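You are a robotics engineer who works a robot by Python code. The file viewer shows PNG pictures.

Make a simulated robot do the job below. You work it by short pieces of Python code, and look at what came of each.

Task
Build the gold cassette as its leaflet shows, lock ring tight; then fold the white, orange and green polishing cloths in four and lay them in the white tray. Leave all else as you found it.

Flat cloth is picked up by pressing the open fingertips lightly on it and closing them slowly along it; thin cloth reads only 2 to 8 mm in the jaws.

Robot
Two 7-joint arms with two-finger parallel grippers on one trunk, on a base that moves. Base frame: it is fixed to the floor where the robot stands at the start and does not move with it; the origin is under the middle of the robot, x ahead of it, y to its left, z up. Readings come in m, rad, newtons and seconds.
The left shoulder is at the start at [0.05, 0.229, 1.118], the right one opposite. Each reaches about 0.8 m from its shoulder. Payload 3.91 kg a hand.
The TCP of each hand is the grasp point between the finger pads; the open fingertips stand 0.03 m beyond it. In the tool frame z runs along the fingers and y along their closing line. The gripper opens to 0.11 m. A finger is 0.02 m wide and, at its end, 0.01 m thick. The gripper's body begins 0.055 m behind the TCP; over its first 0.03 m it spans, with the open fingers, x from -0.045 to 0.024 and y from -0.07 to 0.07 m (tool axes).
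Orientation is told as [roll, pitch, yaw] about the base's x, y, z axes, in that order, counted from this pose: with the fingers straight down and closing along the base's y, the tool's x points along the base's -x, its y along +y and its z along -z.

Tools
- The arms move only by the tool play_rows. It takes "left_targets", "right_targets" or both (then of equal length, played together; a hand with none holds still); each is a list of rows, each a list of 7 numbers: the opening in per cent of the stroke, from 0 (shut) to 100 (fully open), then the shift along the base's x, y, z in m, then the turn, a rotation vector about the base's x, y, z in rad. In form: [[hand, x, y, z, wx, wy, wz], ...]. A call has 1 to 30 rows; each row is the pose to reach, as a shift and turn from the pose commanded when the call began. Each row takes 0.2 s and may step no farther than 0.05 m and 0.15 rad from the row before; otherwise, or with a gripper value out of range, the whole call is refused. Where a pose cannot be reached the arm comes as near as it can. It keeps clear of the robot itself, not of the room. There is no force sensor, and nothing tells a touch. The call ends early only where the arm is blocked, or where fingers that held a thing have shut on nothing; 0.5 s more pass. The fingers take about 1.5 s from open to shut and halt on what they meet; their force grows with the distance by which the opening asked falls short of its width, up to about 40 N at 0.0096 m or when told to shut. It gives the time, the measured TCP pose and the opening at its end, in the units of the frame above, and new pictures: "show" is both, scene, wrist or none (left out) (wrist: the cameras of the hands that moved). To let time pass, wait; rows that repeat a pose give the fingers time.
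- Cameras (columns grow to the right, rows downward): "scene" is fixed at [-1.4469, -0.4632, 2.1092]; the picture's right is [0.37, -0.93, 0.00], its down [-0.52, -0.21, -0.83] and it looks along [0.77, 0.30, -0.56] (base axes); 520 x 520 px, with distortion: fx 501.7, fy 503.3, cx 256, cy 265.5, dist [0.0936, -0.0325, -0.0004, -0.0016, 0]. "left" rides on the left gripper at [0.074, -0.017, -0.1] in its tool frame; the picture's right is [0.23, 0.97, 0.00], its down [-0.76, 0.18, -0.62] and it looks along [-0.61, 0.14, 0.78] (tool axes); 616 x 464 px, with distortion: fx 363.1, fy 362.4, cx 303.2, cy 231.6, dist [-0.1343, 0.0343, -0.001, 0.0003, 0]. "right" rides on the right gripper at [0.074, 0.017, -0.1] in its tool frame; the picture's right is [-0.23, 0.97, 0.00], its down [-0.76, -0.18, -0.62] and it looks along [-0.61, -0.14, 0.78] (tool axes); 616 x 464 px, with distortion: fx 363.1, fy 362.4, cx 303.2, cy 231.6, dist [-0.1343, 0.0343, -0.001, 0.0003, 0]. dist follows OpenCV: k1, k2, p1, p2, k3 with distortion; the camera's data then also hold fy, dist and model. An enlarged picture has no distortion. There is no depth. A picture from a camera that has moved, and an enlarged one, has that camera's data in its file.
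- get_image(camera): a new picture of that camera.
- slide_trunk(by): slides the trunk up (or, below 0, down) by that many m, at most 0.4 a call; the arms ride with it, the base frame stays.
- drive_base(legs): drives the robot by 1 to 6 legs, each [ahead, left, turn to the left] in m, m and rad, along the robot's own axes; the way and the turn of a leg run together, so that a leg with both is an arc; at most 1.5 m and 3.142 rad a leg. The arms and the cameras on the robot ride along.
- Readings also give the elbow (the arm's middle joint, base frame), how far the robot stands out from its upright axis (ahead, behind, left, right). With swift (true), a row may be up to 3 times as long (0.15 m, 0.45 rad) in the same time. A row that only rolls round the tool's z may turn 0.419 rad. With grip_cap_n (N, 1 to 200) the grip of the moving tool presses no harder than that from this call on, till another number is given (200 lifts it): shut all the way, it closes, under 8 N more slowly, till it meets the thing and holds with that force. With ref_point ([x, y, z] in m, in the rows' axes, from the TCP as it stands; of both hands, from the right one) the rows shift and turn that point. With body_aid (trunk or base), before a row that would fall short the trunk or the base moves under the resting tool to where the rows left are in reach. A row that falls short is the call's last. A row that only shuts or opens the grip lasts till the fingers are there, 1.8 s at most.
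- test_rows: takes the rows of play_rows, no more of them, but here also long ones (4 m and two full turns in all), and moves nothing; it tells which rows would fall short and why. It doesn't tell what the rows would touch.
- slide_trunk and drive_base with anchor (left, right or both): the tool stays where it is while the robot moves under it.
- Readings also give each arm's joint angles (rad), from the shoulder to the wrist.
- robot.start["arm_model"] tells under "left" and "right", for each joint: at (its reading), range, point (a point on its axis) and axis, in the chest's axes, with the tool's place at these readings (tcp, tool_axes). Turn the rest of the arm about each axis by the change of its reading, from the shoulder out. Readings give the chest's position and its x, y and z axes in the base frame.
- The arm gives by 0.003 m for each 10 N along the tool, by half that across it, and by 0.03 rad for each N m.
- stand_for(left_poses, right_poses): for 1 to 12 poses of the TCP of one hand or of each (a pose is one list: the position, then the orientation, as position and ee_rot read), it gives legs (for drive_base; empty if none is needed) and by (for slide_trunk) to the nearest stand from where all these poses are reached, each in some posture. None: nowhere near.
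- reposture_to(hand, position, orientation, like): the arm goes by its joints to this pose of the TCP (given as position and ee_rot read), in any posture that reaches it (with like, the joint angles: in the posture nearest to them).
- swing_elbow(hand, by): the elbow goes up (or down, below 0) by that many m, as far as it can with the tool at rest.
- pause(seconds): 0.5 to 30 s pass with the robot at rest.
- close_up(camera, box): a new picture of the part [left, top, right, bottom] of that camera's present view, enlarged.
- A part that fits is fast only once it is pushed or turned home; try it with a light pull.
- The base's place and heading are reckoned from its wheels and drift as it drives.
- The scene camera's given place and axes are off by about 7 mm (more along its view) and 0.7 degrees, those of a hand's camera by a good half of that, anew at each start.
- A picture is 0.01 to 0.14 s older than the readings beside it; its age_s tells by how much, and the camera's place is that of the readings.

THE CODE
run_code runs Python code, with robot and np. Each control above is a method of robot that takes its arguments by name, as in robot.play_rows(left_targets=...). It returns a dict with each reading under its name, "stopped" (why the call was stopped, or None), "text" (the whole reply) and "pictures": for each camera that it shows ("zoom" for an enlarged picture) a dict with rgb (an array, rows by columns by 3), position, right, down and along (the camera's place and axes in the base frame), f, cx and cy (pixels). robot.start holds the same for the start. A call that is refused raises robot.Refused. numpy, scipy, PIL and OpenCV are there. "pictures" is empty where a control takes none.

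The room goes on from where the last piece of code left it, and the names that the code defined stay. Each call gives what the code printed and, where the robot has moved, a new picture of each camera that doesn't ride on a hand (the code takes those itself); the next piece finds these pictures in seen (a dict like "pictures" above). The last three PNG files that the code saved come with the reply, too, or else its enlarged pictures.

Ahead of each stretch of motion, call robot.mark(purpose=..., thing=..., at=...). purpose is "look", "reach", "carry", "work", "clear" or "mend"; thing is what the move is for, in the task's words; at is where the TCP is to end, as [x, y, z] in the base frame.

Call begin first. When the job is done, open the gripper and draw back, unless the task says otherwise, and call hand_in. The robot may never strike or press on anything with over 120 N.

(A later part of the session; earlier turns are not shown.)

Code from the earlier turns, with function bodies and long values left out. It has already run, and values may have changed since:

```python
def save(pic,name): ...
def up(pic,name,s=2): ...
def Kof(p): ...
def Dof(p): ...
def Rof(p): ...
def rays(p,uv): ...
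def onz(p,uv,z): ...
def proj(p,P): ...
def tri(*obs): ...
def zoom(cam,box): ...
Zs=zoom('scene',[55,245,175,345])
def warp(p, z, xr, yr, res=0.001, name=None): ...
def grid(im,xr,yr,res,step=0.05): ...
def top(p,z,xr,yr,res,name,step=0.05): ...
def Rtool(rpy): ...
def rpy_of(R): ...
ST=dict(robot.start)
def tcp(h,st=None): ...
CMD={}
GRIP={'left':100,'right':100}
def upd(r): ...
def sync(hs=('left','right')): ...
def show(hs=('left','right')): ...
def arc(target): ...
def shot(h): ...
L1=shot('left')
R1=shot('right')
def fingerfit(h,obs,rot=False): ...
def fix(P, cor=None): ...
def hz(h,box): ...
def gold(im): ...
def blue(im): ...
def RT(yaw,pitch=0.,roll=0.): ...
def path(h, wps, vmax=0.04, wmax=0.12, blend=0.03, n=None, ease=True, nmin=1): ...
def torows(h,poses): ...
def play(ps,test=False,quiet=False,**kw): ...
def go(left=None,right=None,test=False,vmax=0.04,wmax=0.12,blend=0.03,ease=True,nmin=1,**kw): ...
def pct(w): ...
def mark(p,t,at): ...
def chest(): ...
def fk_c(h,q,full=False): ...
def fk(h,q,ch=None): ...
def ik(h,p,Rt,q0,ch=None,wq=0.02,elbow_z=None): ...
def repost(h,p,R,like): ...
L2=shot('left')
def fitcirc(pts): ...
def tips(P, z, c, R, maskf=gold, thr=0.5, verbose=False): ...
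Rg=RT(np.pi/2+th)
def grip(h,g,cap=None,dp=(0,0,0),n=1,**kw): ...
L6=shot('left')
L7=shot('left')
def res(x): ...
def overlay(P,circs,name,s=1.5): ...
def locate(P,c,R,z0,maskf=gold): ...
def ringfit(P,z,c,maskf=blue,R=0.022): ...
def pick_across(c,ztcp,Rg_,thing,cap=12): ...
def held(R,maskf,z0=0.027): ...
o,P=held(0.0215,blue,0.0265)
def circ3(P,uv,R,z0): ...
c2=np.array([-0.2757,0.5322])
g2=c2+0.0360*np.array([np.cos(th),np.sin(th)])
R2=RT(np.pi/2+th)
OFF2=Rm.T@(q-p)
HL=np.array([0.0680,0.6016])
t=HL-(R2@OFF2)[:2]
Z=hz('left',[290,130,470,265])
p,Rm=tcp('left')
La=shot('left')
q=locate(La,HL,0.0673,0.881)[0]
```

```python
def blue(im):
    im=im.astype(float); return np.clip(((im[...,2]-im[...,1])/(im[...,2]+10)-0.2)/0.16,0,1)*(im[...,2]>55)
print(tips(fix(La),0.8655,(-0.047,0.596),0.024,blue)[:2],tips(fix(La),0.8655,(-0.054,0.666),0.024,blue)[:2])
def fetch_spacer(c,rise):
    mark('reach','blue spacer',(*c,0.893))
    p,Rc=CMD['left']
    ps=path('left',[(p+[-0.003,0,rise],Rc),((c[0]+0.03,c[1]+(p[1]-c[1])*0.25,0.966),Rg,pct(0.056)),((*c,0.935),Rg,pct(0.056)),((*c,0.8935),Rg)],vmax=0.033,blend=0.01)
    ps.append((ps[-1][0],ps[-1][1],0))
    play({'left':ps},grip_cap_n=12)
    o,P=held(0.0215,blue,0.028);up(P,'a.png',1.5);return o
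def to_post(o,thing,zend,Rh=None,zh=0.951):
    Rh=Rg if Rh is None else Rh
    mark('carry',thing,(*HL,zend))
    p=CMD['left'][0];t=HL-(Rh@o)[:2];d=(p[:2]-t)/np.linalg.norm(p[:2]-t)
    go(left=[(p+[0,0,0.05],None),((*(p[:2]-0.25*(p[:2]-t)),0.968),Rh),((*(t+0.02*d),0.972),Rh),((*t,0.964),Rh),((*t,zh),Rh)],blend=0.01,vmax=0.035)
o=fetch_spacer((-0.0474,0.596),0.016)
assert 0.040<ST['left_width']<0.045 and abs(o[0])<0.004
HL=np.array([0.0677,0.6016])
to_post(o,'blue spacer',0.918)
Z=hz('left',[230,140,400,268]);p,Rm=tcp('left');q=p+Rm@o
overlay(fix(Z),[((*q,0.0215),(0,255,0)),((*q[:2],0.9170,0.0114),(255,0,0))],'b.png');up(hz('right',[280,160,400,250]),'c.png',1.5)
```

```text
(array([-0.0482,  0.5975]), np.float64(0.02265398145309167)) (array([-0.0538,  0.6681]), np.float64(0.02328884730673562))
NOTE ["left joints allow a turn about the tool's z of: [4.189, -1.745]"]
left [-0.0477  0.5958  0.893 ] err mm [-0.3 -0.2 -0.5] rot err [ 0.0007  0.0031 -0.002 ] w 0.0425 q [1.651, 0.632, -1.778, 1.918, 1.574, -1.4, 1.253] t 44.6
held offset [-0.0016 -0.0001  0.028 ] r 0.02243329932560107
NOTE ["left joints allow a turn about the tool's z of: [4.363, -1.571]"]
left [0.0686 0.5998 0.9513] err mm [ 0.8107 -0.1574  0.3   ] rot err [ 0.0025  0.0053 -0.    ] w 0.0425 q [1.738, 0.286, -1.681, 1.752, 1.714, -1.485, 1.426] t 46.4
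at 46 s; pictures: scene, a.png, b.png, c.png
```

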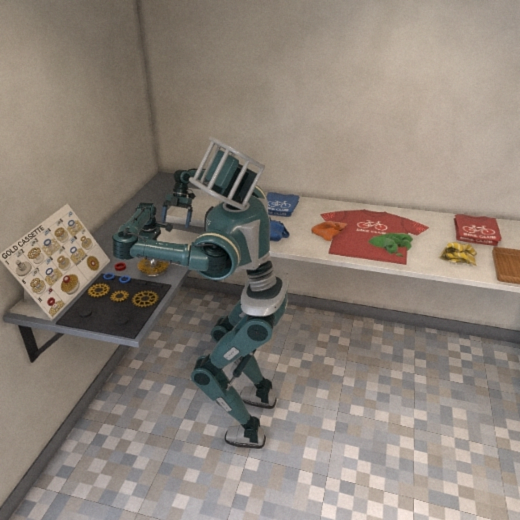

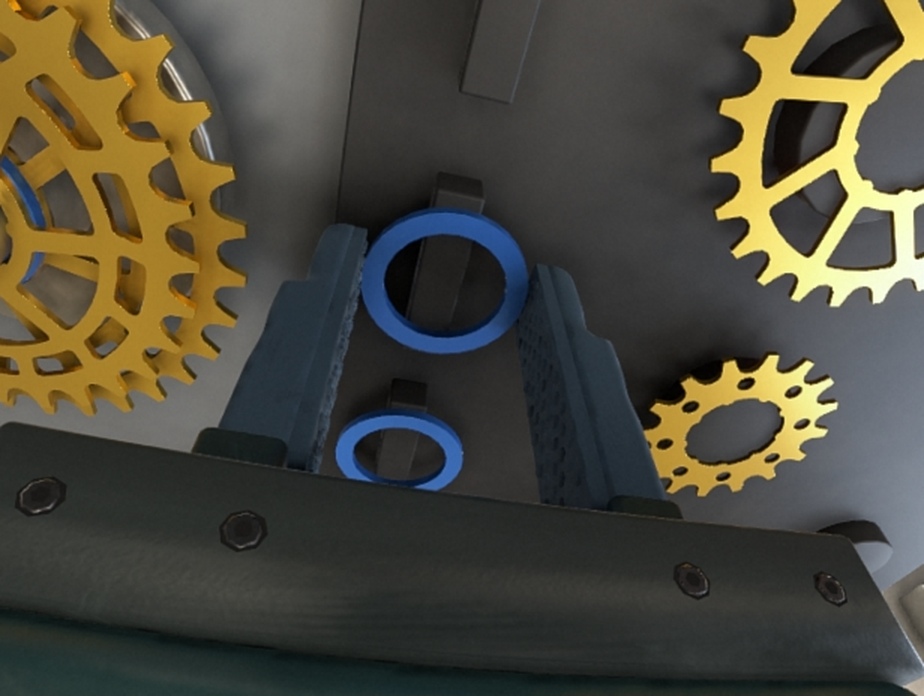

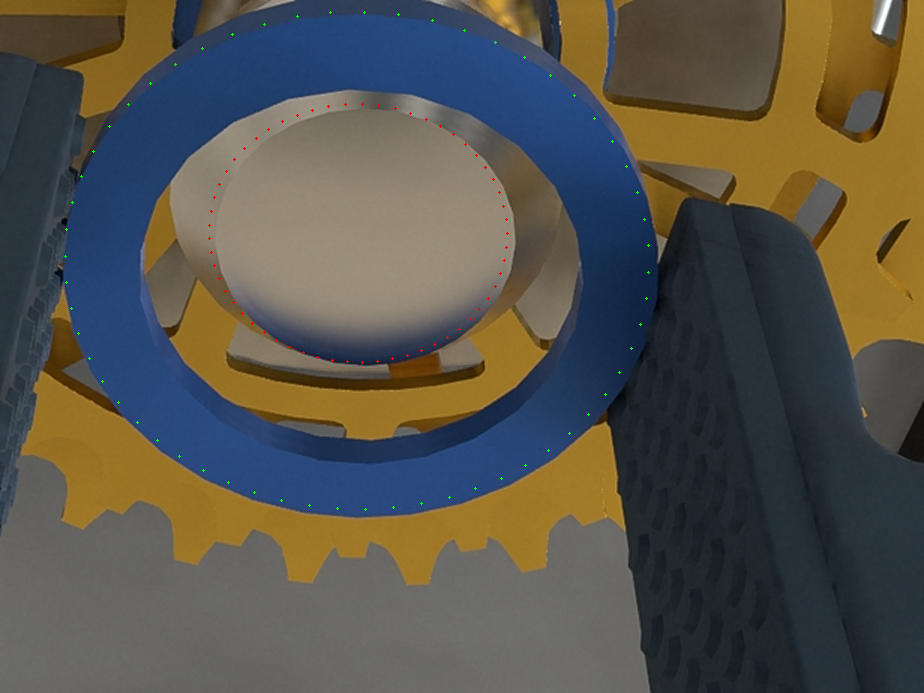

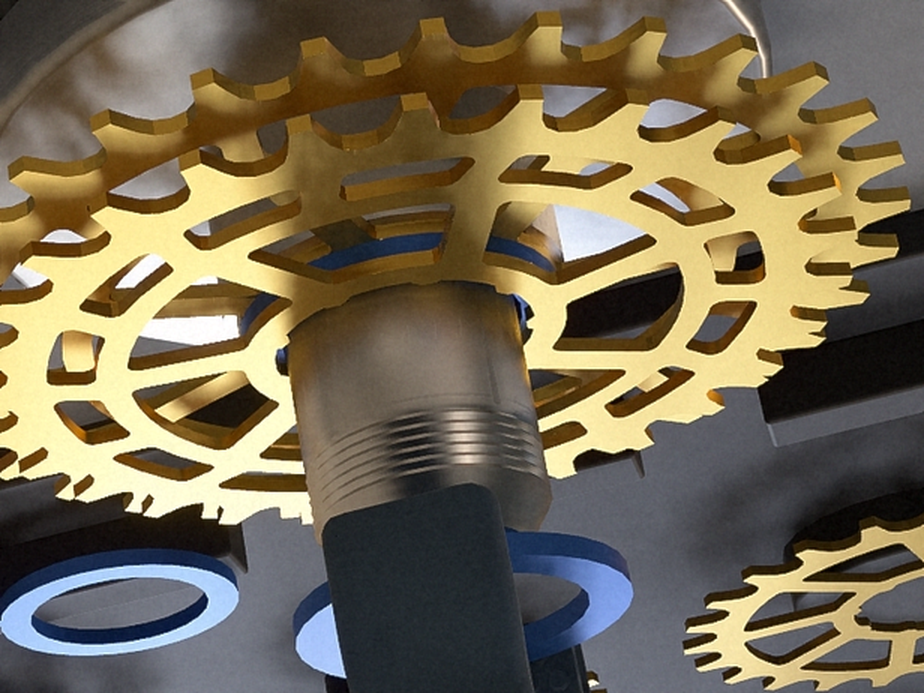

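```python
def down_release(zend,thing,wopen,dxy=(0,0),zc=None):
    p,Rc=CMD['left'];t=p[:2]+dxy
    go(left=[((*t,p[2]-0.004),Rc),((*t,zend),Rc)],vmax=0.012,blend=0.002)
    ez=tcp('left')[0][2]-zend
    assert ez<0.002,ez
    mark('clear',thing,(*t,zend));grip('left',pct(wopen))
c3,r3,pts=tips(fix(P),0.8665,(-0.14,0.517),0.052) if False else tips(fix(L7),0.8665,(-0.14,0.517),0.052) if False else (None,None,None)
down_release(0.9180,'blue spacer',0.054,(-0.0002,0.0006))
cc,rr,pts=tips(fix(R1),0.8715,(-0.138,0.517),0.052);print(cc,rr)
top(fix(L1),0.8665,(-0.22,-0.07),(0.46,0.78),0.0004,'a.png',0.01)
print('s5',tips(fix(L1),0.8665,(-0.16,0.62),0.036)[:2],tips(fix(L2),0.8665,(-0.16,0.62),0.036)[:2])
print('s4',tips(fix(L6),0.8665,(-0.16,0.72),0.044)[:2])
print('scene',[tips(Zs,0.877,c,R_)[:2] for c,R_ in (((-0.2789,0.5405),0.06),((-0.1407,0.5257),0.052),((-0.162,0.6294),0.036),((-0.159,0.7289),0.044))])
```

```text
NOTE ["left joints allow a turn about the tool's z of: [4.363, -1.571]"]
left [0.0678 0.6001 0.9181] err mm [ 0.2107 -0.4574  0.1   ] rot err [ 0.0025  0.0053 -0.    ] w 0.0425 q [1.681, 0.284, -1.721, 1.756, 1.649, -1.44, 1.433] t 47.7
NOTE ["left joints allow a turn about the tool's z of: [4.363, -1.571]"]
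left [0.0677 0.6    0.9179] err mm [ 0.1107 -0.5574 -0.1   ] rot err [ 0.0025  0.0053 -0.    ] w 0.0545 q [1.679, 0.284, -1.721, 1.756, 1.649, -1.44, 1.433] t 48.3
[-0.1433  0.5161] 0.05249367170485384
s5 (array([-0.16  ,  0.6203]), np.float64(0.036010365125737236)) (array([-0.1593,  0.6193]), np.float64(0.03585818178644709))
s4 (array([-0.1564,  0.7195]), np.float64(0.04361957955898266))
scene [(array([-0.2788,  0.5415]), np.float64(0.060053382306182776)), (array([-0.1414,  0.5261]), np.float64(0.05190235042742148)), (array([-0.163 ,  0.6294]), np.float64(0.035986252380526114)), (array([-0.1599,  0.7291]), np.float64(0.044037948898125984))]
at 48 s; pictures: scene, a.png
```

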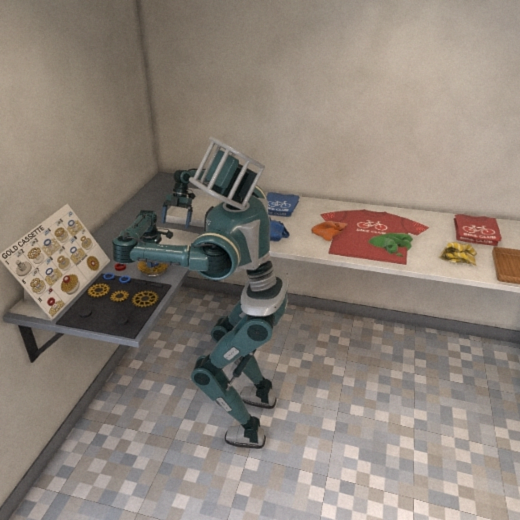

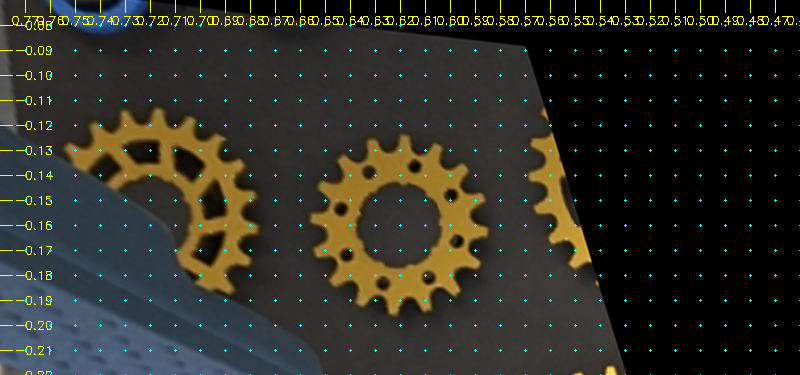

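```python
c3=np.array([-0.1383,0.5167])
mark('reach','third gold sprocket',(*c3,0.893))
p=CMD['left'][0]
go(left=[(p+[0,0,0.048],Rg),(p+[-0.05,-0.02,0.052],Rg,75),((c3[0]+0.025,c3[1]+0.01,0.945),Rg,100),((*c3,0.913),Rg,100)],blend=0.012)
La=shot('left');up(La,'a.png',1.5)
cc,rr,pts=tips(fix(La),0.8665,c3,0.052);a=np.arctan2(*(pts-cc).T[::-1]);print(cc,rr,np.degrees(np.angle(np.exp(24j*a).mean())/24))
up(hz('right',[280,160,400,250]),'b.png',1.5)
```

```text
NOTE ["left joints allow a turn about the tool's z of: [4.014, -1.745]"]
left [-0.1382  0.5161  0.9129] err mm [ 0.1 -0.6 -0.1] rot err [-0.002  -0.0002 -0.002 ] w 0.11 q [1.7, 1.056, -1.772, 2.251, 1.567, -1.463, 1.164] t 50.6
[-0.1375  0.5165] 0.05178155741605188 2.263656676382298
at 51 s; pictures: scene, a.png, b.png
```

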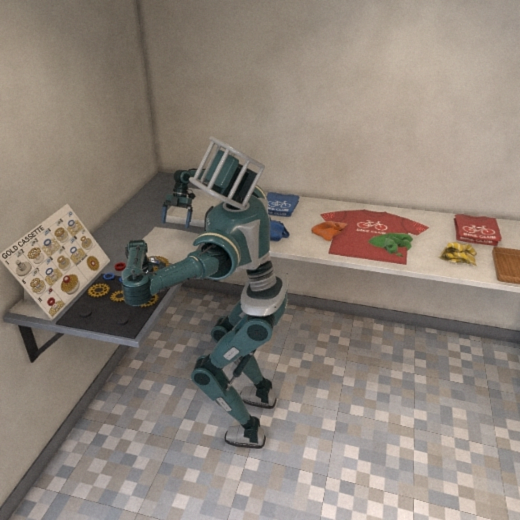

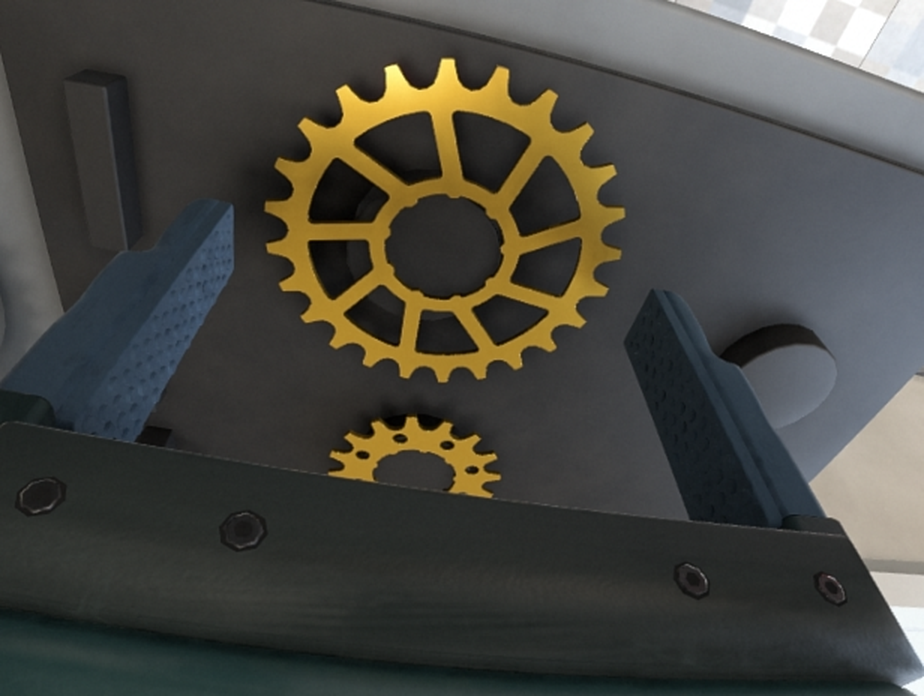

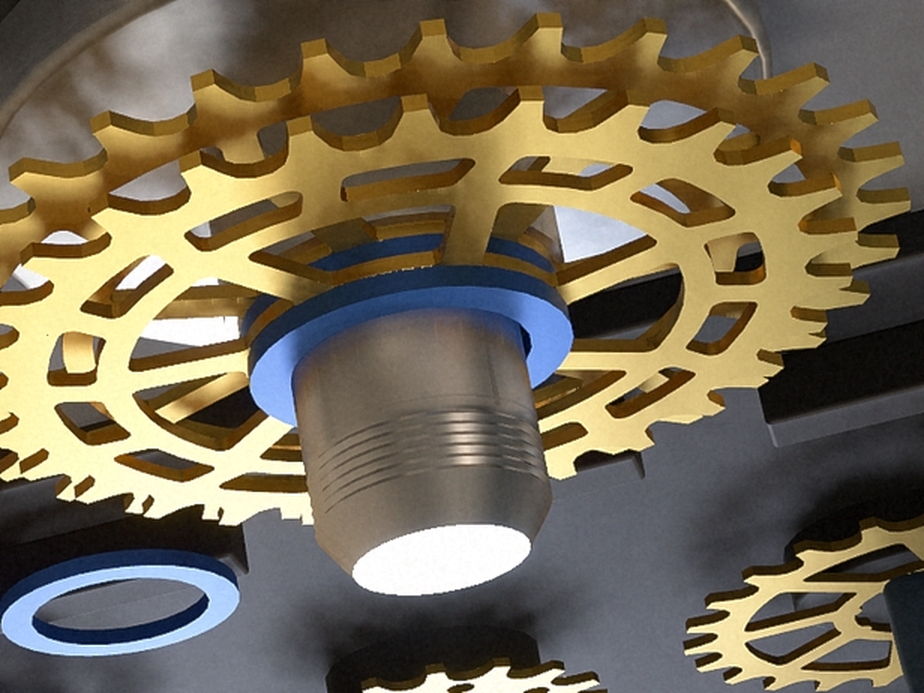

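```python
R3_=RT(np.pi/2+np.radians(9.8))
pick_across((-0.1376,0.5166),0.8933,R3_,'third gold sprocket')
o,P=held(0.052,gold,0.0268);up(P,'a.png',1.5)
assert 0.092<ST['left_width']<0.105 and abs(o[0])<0.004
to_post(o,'third gold sprocket',0.918,R3_,0.950)
Z=hz('left',[230,140,400,268]);p,Rm=tcp('left');q=p+Rm@o
overlay(fix(Z),[((*q,0.0165),(0,255,0)),((*q[:2],0.9170,0.0114),(255,0,0))],'b.png');up(hz('right',[230,130,450,295]),'c.png',1.5)
```

```text
NOTE ["left joints allow a turn about the tool's z of: [4.189, -1.745]"]
left [-0.1377  0.5162  0.8931] err mm [-0.1 -0.4 -0.2] rot err [-0.0033  0.0015  0.0002] w 0.1008 q [1.655, 1.047, -1.794, 2.243, 1.513, -1.429, 1.241] t 52.3
held offset [-0.0005 -0.0003  0.0268] r 0.0518542463508032
NOTE ["left joints allow a turn about the tool's z of: [4.363, -1.571]"]
left [0.0676 0.6008 0.9497] err mm [ 0.0775 -0.2586 -0.3   ] rot err [0.     0.     0.0012] w 0.1008 q [1.735, 0.29, -1.681, 1.751, 1.716, -1.482, 1.491] t 54.7
at 55 s; pictures: scene, a.png, b.png, c.png
```

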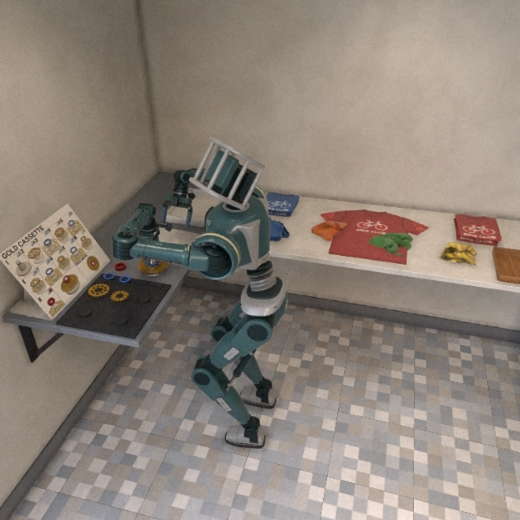

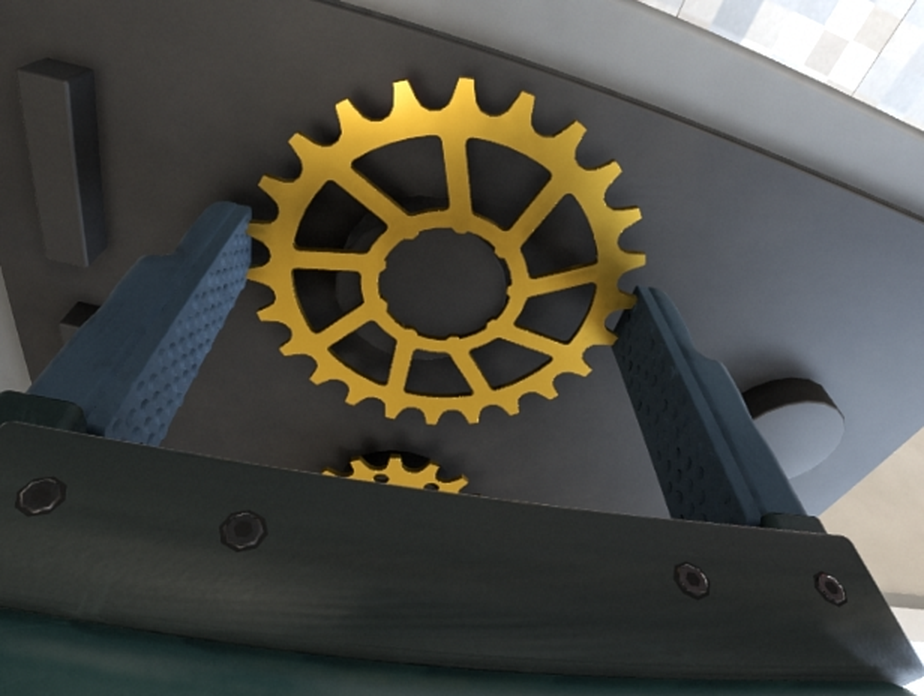

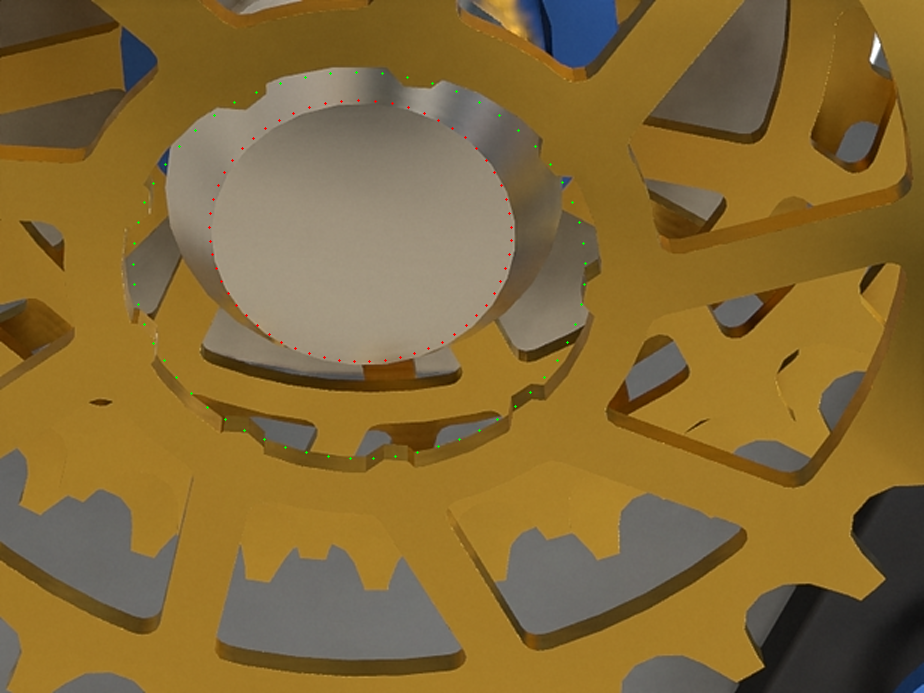

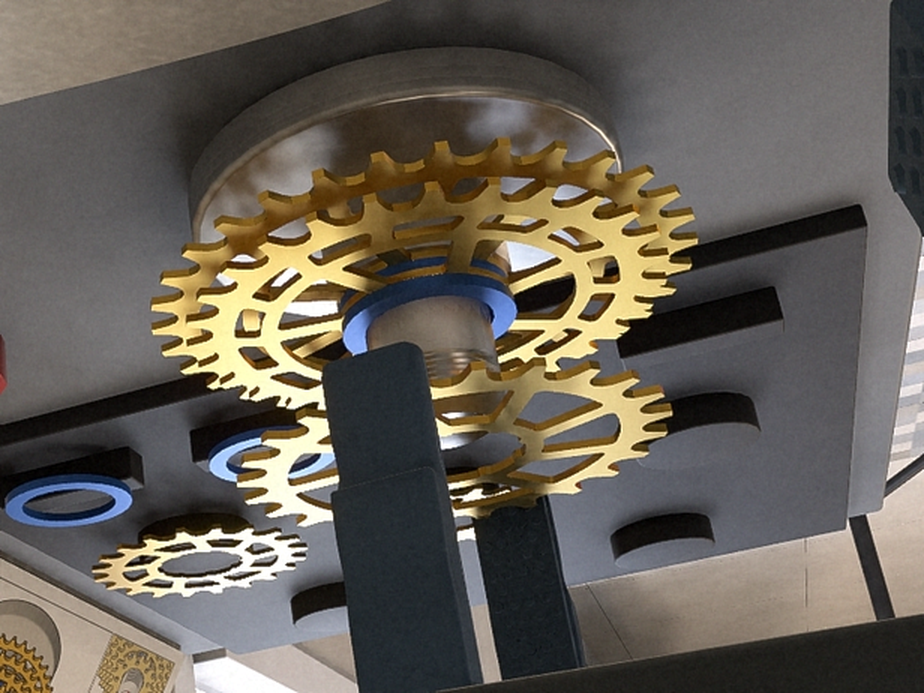

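```python
down_release(0.9183,'third gold sprocket',0.11)
up(hz('right',[280,160,400,250]),'c.png',1.5)
def fetch_spacer(c,zr=0.962):
    mark('reach','blue spacer',(*c,0.893))
    p,Rc=CMD['left']
    ps=path('left',[((p[0],p[1],zr),Rc),((p[0]-0.04,p[1]+(c[1]-p[1])*0.35,zr+0.006),Rg,(GRIP['left']+pct(0.056))/2),((c[0]+0.02,c[1]+(p[1]-c[1])*0.15,0.962),Rg,pct(0.056)),((*c,0.935),Rg,pct(0.056)),((*c,0.8935),Rg)],vmax=0.033,blend=0.01)
    ps.append((ps[-1][0],ps[-1][1],0))
    play({'left':ps},grip_cap_n=12)
    o,P=held(0.0215,blue,0.028);up(P,'a.png',1.5);return o
o=fetch_spacer((-0.0532,0.6672))
assert 0.040<ST['left_width']<0.045 and abs(o[0])<0.004
print('b1',tips(fix(shot('left')),0.8655,(-0.06,0.74),0.024,blue)[:2])
to_post(o,'blue spacer',0.923)
Z=hz('left',[230,140,400,268]);p,Rm=tcp('left');q=p+Rm@o
overlay(fix(Z),[((*q,0.0215),(0,255,0)),((*q[:2],0.9170,0.0114),(255,0,0))],'b.png')
```

```text
NOTE ["left joints allow a turn about the tool's z of: [4.363, -2.094]"]
left [0.0673 0.6009 0.9187] err mm [-0.2225 -0.1586  0.4   ] rot err [ 0.0003 -0.002   0.0002] w 0.1008 q [1.693, 0.286, -1.733, 1.754, 1.663, -1.424, 1.497] t 56.0
NOTE ["left joints allow a turn about the tool's z of: [4.363, -2.094]"]
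left [0.0674 0.6009 0.9186] err mm [-0.1225 -0.1586  0.3   ] rot err [ 0.0003 -0.002   0.0002] w 0.1097 q [1.691, 0.286, -1.733, 1.754, 1.663, -1.422, 1.497] t 56.5
NOTE ["left joints allow a turn about the tool's z of: [4.014, -1.92]"]
left [-0.0534  0.6669  0.8935] err mm [-0.2 -0.3  0. ] rot err [-0.003  -0.0003 -0.003 ] w 0.0424 q [1.628, 0.524, -1.756, 1.604, 1.618, -1.415, 1.042] t 62.0
held offset [-0.0006 -0.0001  0.028 ] r 0.022320912510792344
b1 (array([-0.0594,  0.7403]), np.float64(0.022474257319598293))
NOTE ["left joints allow a turn about the tool's z of: [4.363, -1.571]"]
left [0.0681 0.6007 0.9505] err mm [ 0.4439 -0.33   -0.5   ] rot err [-0.0042  0.0016 -0.001 ] w 0.0423 q [1.745, 0.288, -1.693, 1.747, 1.728, -1.473, 1.415] t 64.0
at 64 s; pictures: scene, c.png, a.png, b.png
```

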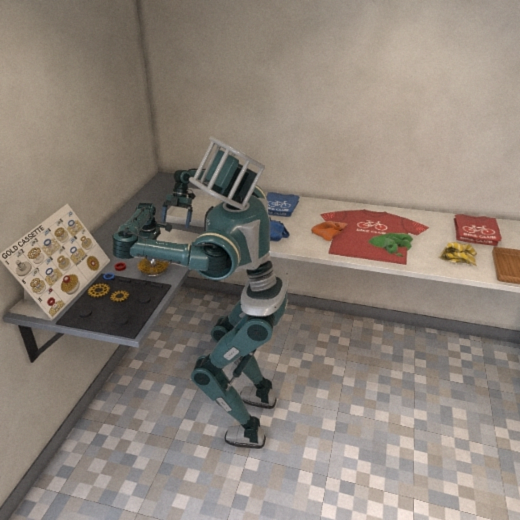

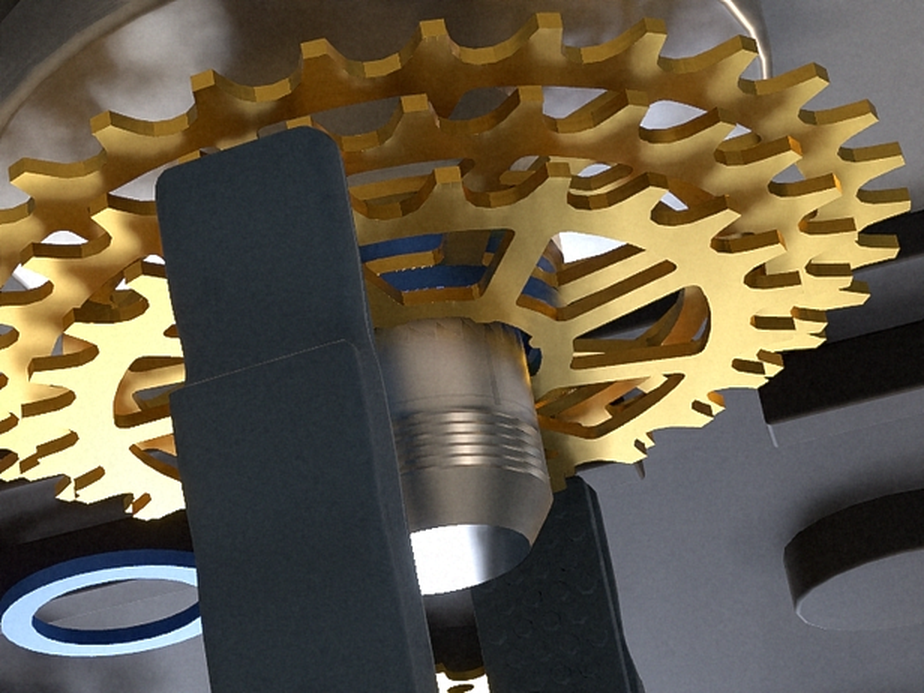

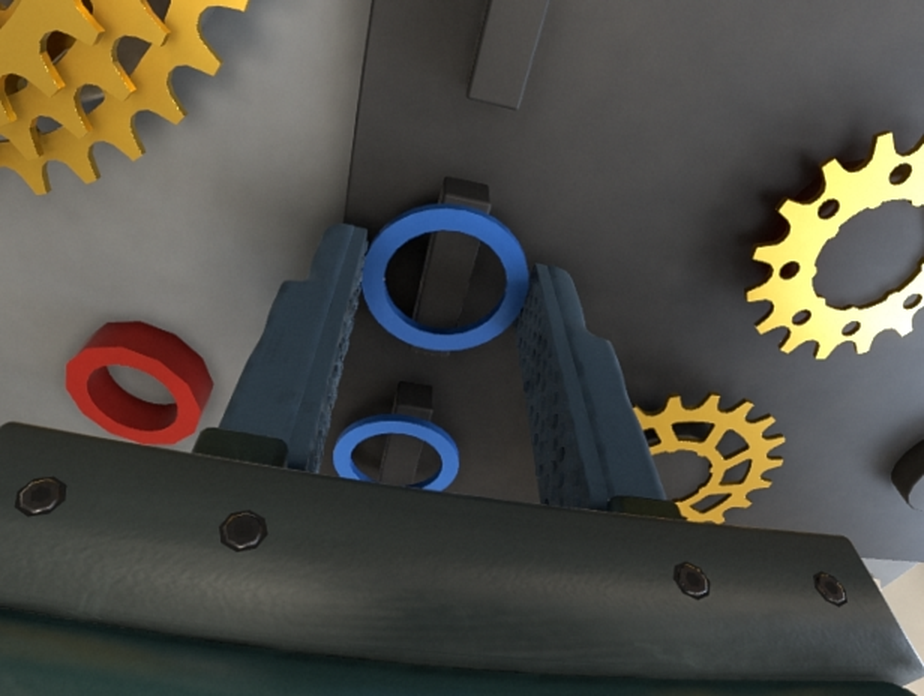

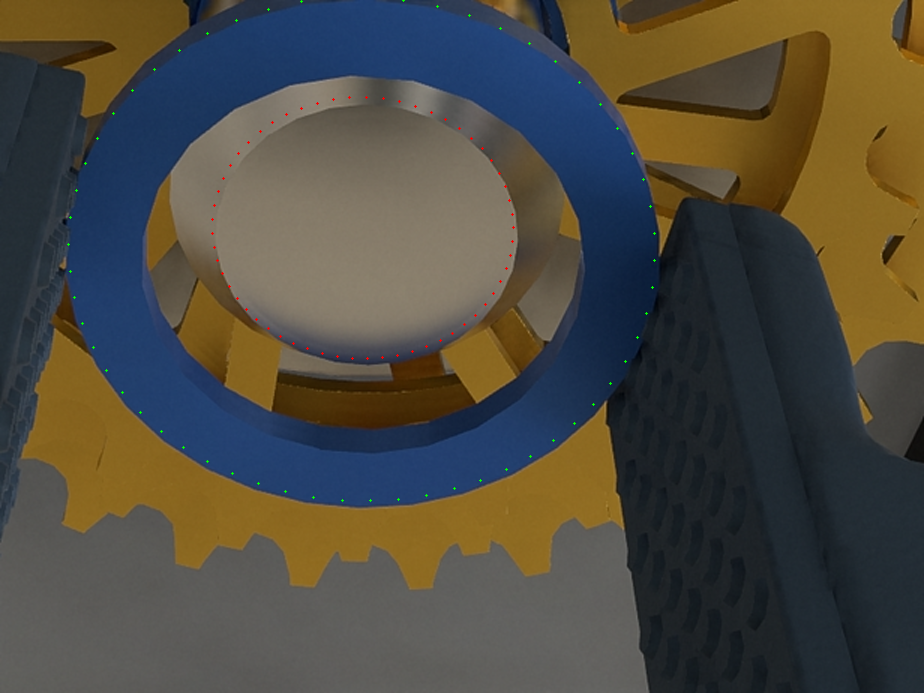

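```python
down_release(0.9231,'blue spacer',0.054,(-0.0002,0.0005))
def gapdir(P,c,R,N):
    cc,rr,pts=tips(fix(P),0.8665,c,R);a=np.arctan2(*(pts-cc).T[::-1]);ph=np.angle(np.exp(1j*N*a).mean())/N+np.pi/N
    ph=(ph-0.1+np.pi/N)%(2*np.pi/N)+0.1-np.pi/N;print(cc,rr,np.degrees(ph));return cc,ph
def fetch_sprocket(c,ph,R,thing,zr=0.962):
    Rs=RT(np.pi/2+ph);g=pct(2*R+0.014)
    mark('reach',thing,(*c,0.893))
    p,Rc=CMD['left']
    ps=path('left',[((p[0],p[1],zr),Rc),((p[0]-0.05,p[1]+(c[1]-p[1])*0.25,zr+0.006),Rg,(GRIP['left']+g)/2),((c[0]+0.03,c[1]+(p[1]-c[1])*0.12,0.955),Rs,g),((*c,0.93),Rs,g),((*c,0.8934),Rs)],vmax=0.036,blend=0.01)
    ps.append((ps[-1][0],ps[-1][1],0))
    play({'left':ps},grip_cap_n=12)
    o,P=held(R,gold,0.0268);up(P,'a.png',1.5);return o,Rs
c4,ph=gapdir(L6,(-0.16,0.72),0.044,20)
o,Rs=fetch_sprocket(c4+[0.0004,0],ph,0.0436,'fourth gold sprocket')
up(hz('right',[280,160,400,250]),'c.png',1.5)
assert 0.078<ST['left_width']<0.089 and abs(o[0])<0.004
to_post(o,'fourth gold sprocket',0.923,Rs,0.950)
Z=hz('left',[230,140,400,268]);p,Rm=tcp('left');q=p+Rm@o
overlay(fix(Z),[((*q,0.0165),(0,255,0)),((*q[:2],0.9170,0.0114),(255,0,0))],'b.png')
```

```text
NOTE ["left joints allow a turn about the tool's z of: [4.363, -1.571]"]
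left [0.0678 0.6015 0.923 ] err mm [ 0.3439 -0.03   -0.1   ] rot err [-0.004  -0.0004 -0.001 ] w 0.0423 q [1.698, 0.284, -1.726, 1.747, 1.674, -1.433, 1.419] t 65.1
NOTE ["left joints allow a turn about the tool's z of: [4.363, -1.571]"]
left [0.0678 0.6015 0.9229] err mm [ 0.3439 -0.03   -0.2   ] rot err [-0.004  -0.0004 -0.001 ] w 0.0543 q [1.698, 0.284, -1.726, 1.749, 1.674, -1.433, 1.419] t 65.7
[-0.1564  0.7195] 0.04361957955898266 3.1262330064513693
NOTE ["left joints allow a turn about the tool's z of: [3.491, -2.269]"]
left [-0.1565  0.7193  0.8931] err mm [-0.4527 -0.1718 -0.3   ] rot err [ 0.0041 -0.0018 -0.0004] w 0.0841 q [1.606, 0.618, -1.74, 1.34, 1.632, -1.429, 0.644] t 69.8
held offset [-0.001  -0.0003  0.0268] r 0.04351076366312464
NOTE ["left joints allow a turn about the tool's z of: [4.363, -2.269]"]
left [0.0681 0.6002 0.9501] err mm [ 0.6856 -0.408   0.1   ] rot err [0.001  0.0001 0.0016] w 0.084 q [1.744, 0.29, -1.691, 1.754, 1.721, -1.471, 1.375] t 72.5
at 72 s; pictures: scene, a.png, c.png, b.png
```

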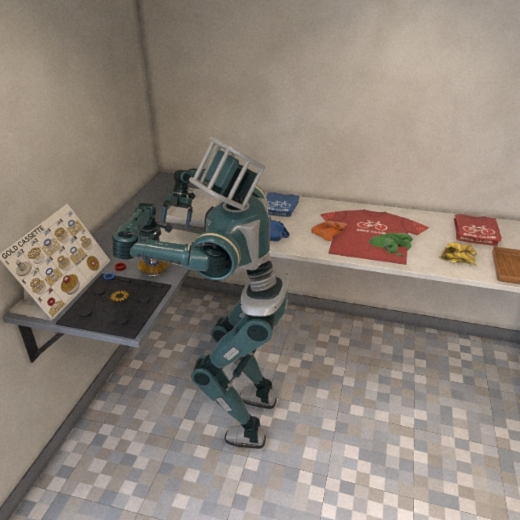

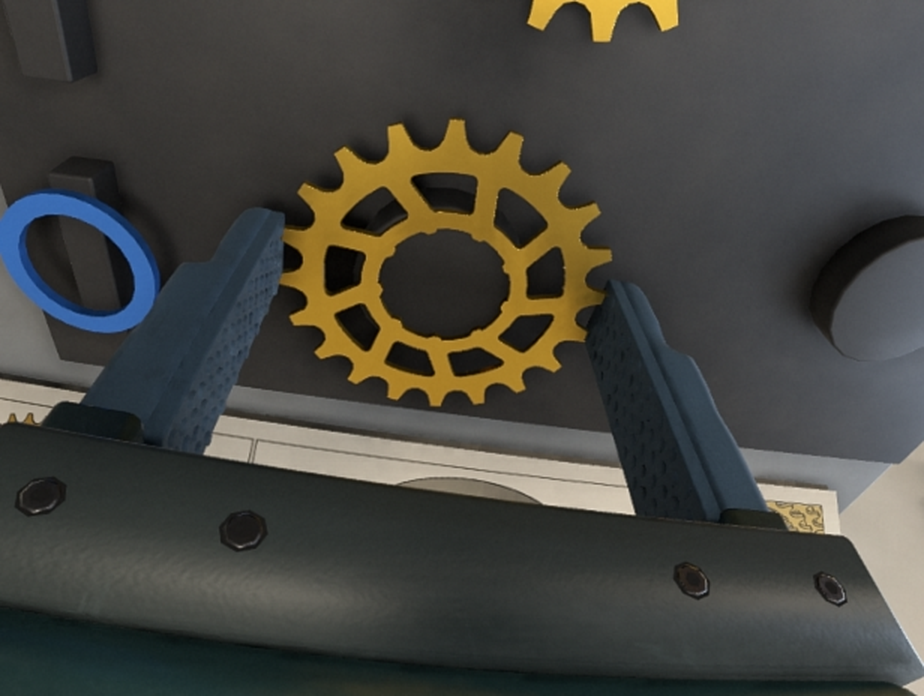

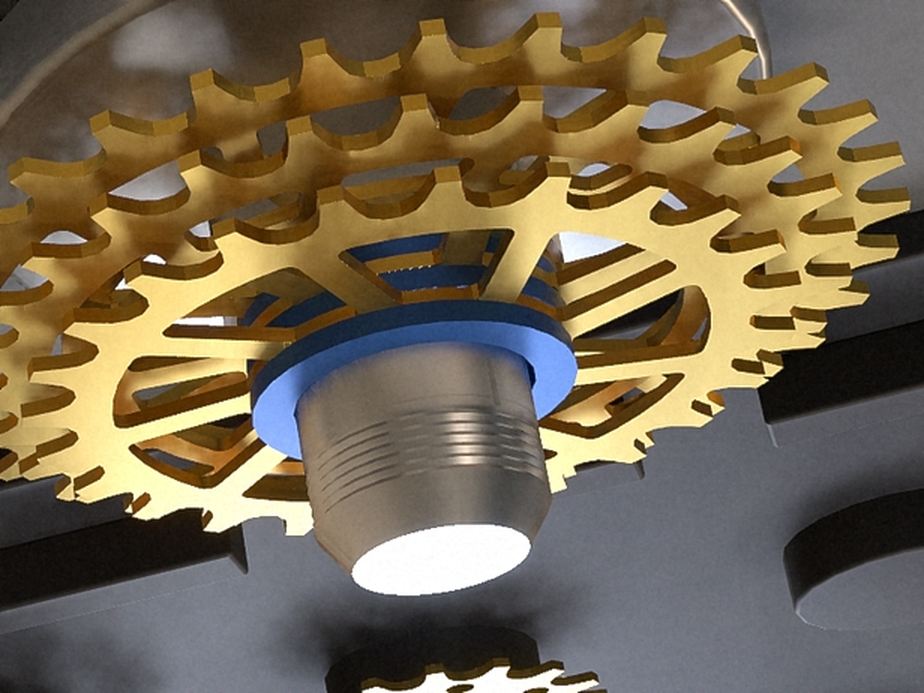

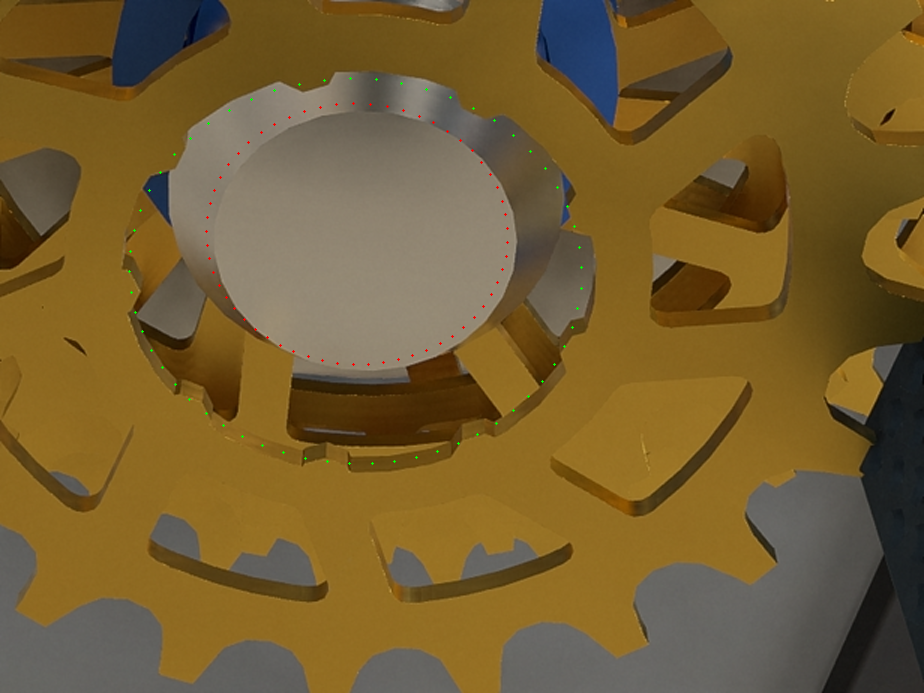

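```python
down_release(0.9234,'fourth gold sprocket',0.095,(0,0.0004))
o=fetch_spacer((-0.0590,0.7395))
up(hz('right',[280,160,400,250]),'c.png',1.5)
Lring=shot('left')
assert 0.040<ST['left_width']<0.045 and abs(o[0])<0.004
to_post(o,'blue spacer',0.928)
Z=hz('left',[230,140,400,268]);p,Rm=tcp('left');q=p+Rm@o
overlay(fix(Z),[((*q,0.0215),(0,255,0)),((*q[:2],0.9170,0.0114),(255,0,0))],'b.png')
```

```text
NOTE ["left joints allow a turn about the tool's z of: [4.363, -1.571]"]
left [0.0676 0.6008 0.9236] err mm [ 0.1856 -0.208   0.2   ] rot err [ 0.0021 -0.0019 -0.0004] w 0.084 q [1.698, 0.288, -1.721, 1.756, 1.669, -1.435, 1.381] t 73.6
NOTE ["left joints allow a turn about the tool's z of: [4.363, -1.571]"]
left [0.0675 0.6008 0.9235] err mm [ 0.0856 -0.208   0.1   ] rot err [ 0.0021 -0.0019 -0.0004] w 0.095 q [1.698, 0.288, -1.721, 1.756, 1.669, -1.435, 1.381] t 74.2
NOTE ["left joints allow a turn about the tool's z of: [3.665, -2.094]"]
left [-0.059   0.7389  0.8937] err mm [ 0.  -0.6  0.2] rot err [ 0.  0. -0.] w 0.0424 q [1.6, 0.367, -1.737, 1.216, 1.651, -1.436, 0.817] t 78.2
held offset [-0.0025  0.      0.028 ] r 0.02235798720672033
NOTE ["left joints allow a turn about the tool's z of: [4.363, -1.571]"]
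left [0.0679 0.5987 0.9508] err mm [-0.0516 -0.4518 -0.2   ] rot err [-0.003  -0.0003  0.002 ] w 0.0423 q [1.738, 0.291, -1.686, 1.756, 1.721, -1.477, 1.426] t 80.5
at 80 s; pictures: scene, a.png, c.png, b.png
```

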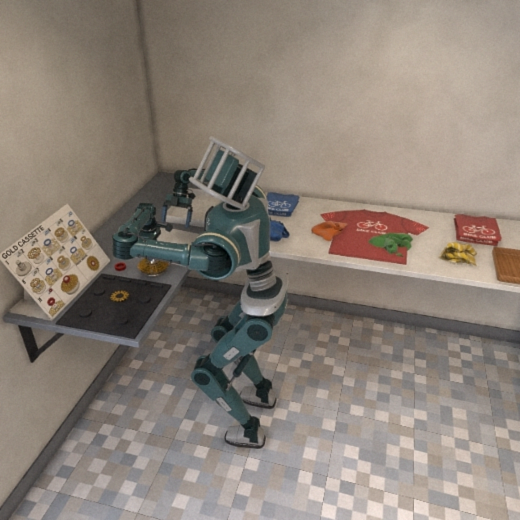

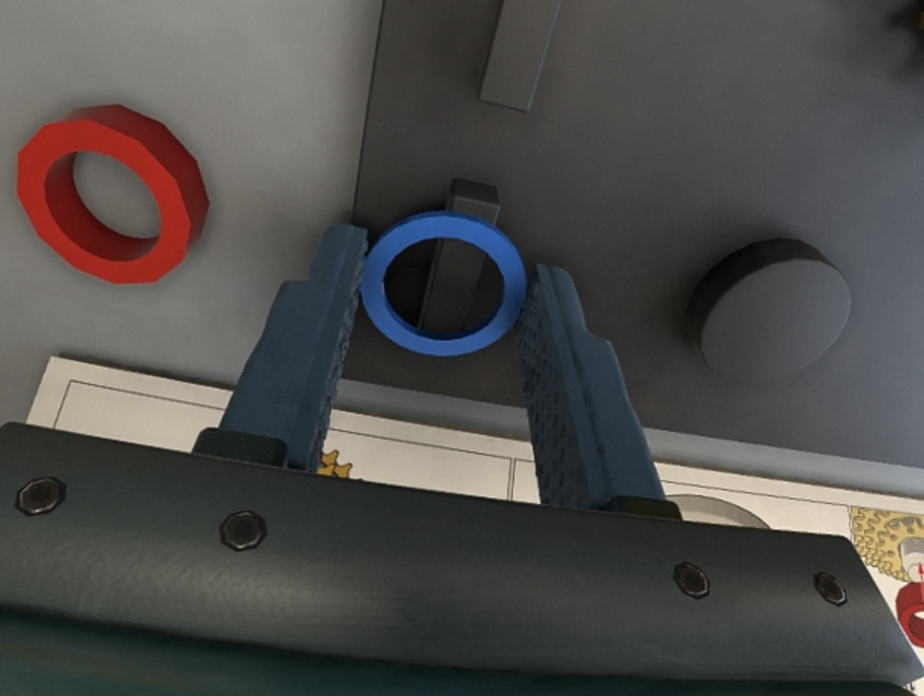

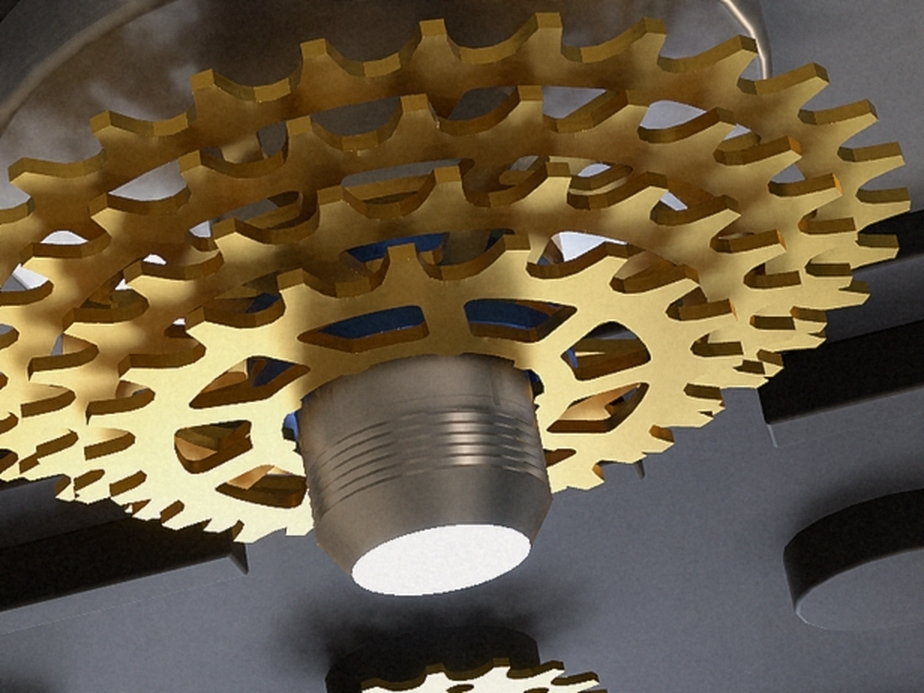

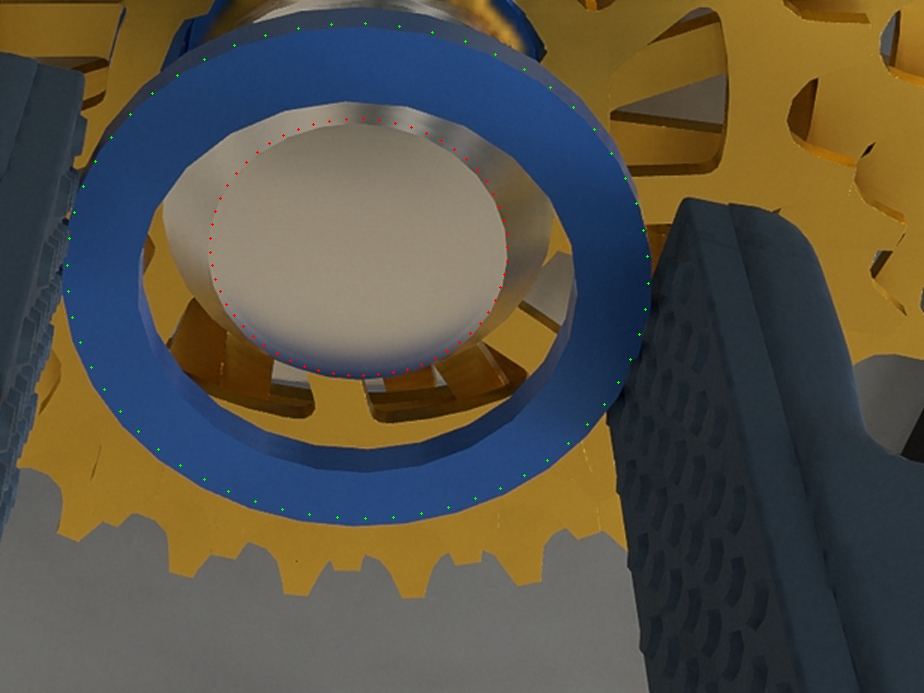

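```python
down_release(0.9281,'blue spacer',0.054,(0,0.0005))
c5,ph=gapdir(L2,(-0.16,0.62),0.036,16)
o,Rs=fetch_sprocket(c5+[0.0,0.0003],ph,0.0357,'smallest gold sprocket')
up(hz('right',[280,160,400,250]),'c.png',1.5)
assert 0.062<ST['left_width']<0.074 and abs(o[0])<0.004
to_post(o,'smallest gold sprocket',0.928,Rs,0.950)
Z=hz('left',[230,140,400,268]);p,Rm=tcp('left');q=p+Rm@o
overlay(fix(Z),[((*q,0.0165),(0,255,0)),((*q[:2],0.9170,0.0114),(255,0,0))],'b.png')
```

```text
NOTE ["left joints allow a turn about the tool's z of: [4.363, -1.571]"]
left [0.0677 0.5994 0.9279] err mm [-0.2516 -0.2518 -0.2   ] rot err [-0.003  -0.0003 -0.    ] w 0.0423 q [1.698, 0.288, -1.714, 1.756, 1.676, -1.445, 1.428] t 81.5
NOTE ["left joints allow a turn about the tool's z of: [4.363, -1.571]"]
left [0.0677 0.5995 0.9278] err mm [-0.2516 -0.1518 -0.3   ] rot err [-0.003  -0.0003 -0.    ] w 0.0543 q [1.698, 0.288, -1.714, 1.756, 1.676, -1.445, 1.428] t 82.1
[-0.1593  0.6193] 0.03585818178644709 6.642693846242843
NOTE ["left joints allow a turn about the tool's z of: [3.84, -2.094]"]
left [-0.1597  0.6195  0.8932] err mm [-0.416  -0.0828 -0.2   ] rot err [ 0.0052 -0.0014  0.0023] w 0.068 q [1.644, 0.881, -1.784, 1.829, 1.574, -1.405, 0.935] t 86.2
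held offset [-0.0005 -0.0004  0.0268] r 0.035502839533917925
NOTE ["left joints allow a turn about the tool's z of: [4.363, -1.571]"]
left [0.0678 0.6009 0.9497] err mm [ 0.4489 -0.13   -0.3   ] rot err [-0.0042  0.0015 -0.0037] w 0.0679 q [1.735, 0.288, -1.684, 1.747, 1.717, -1.48, 1.429] t 88.8
at 89 s; pictures: scene, a.png, c.png, b.png
```

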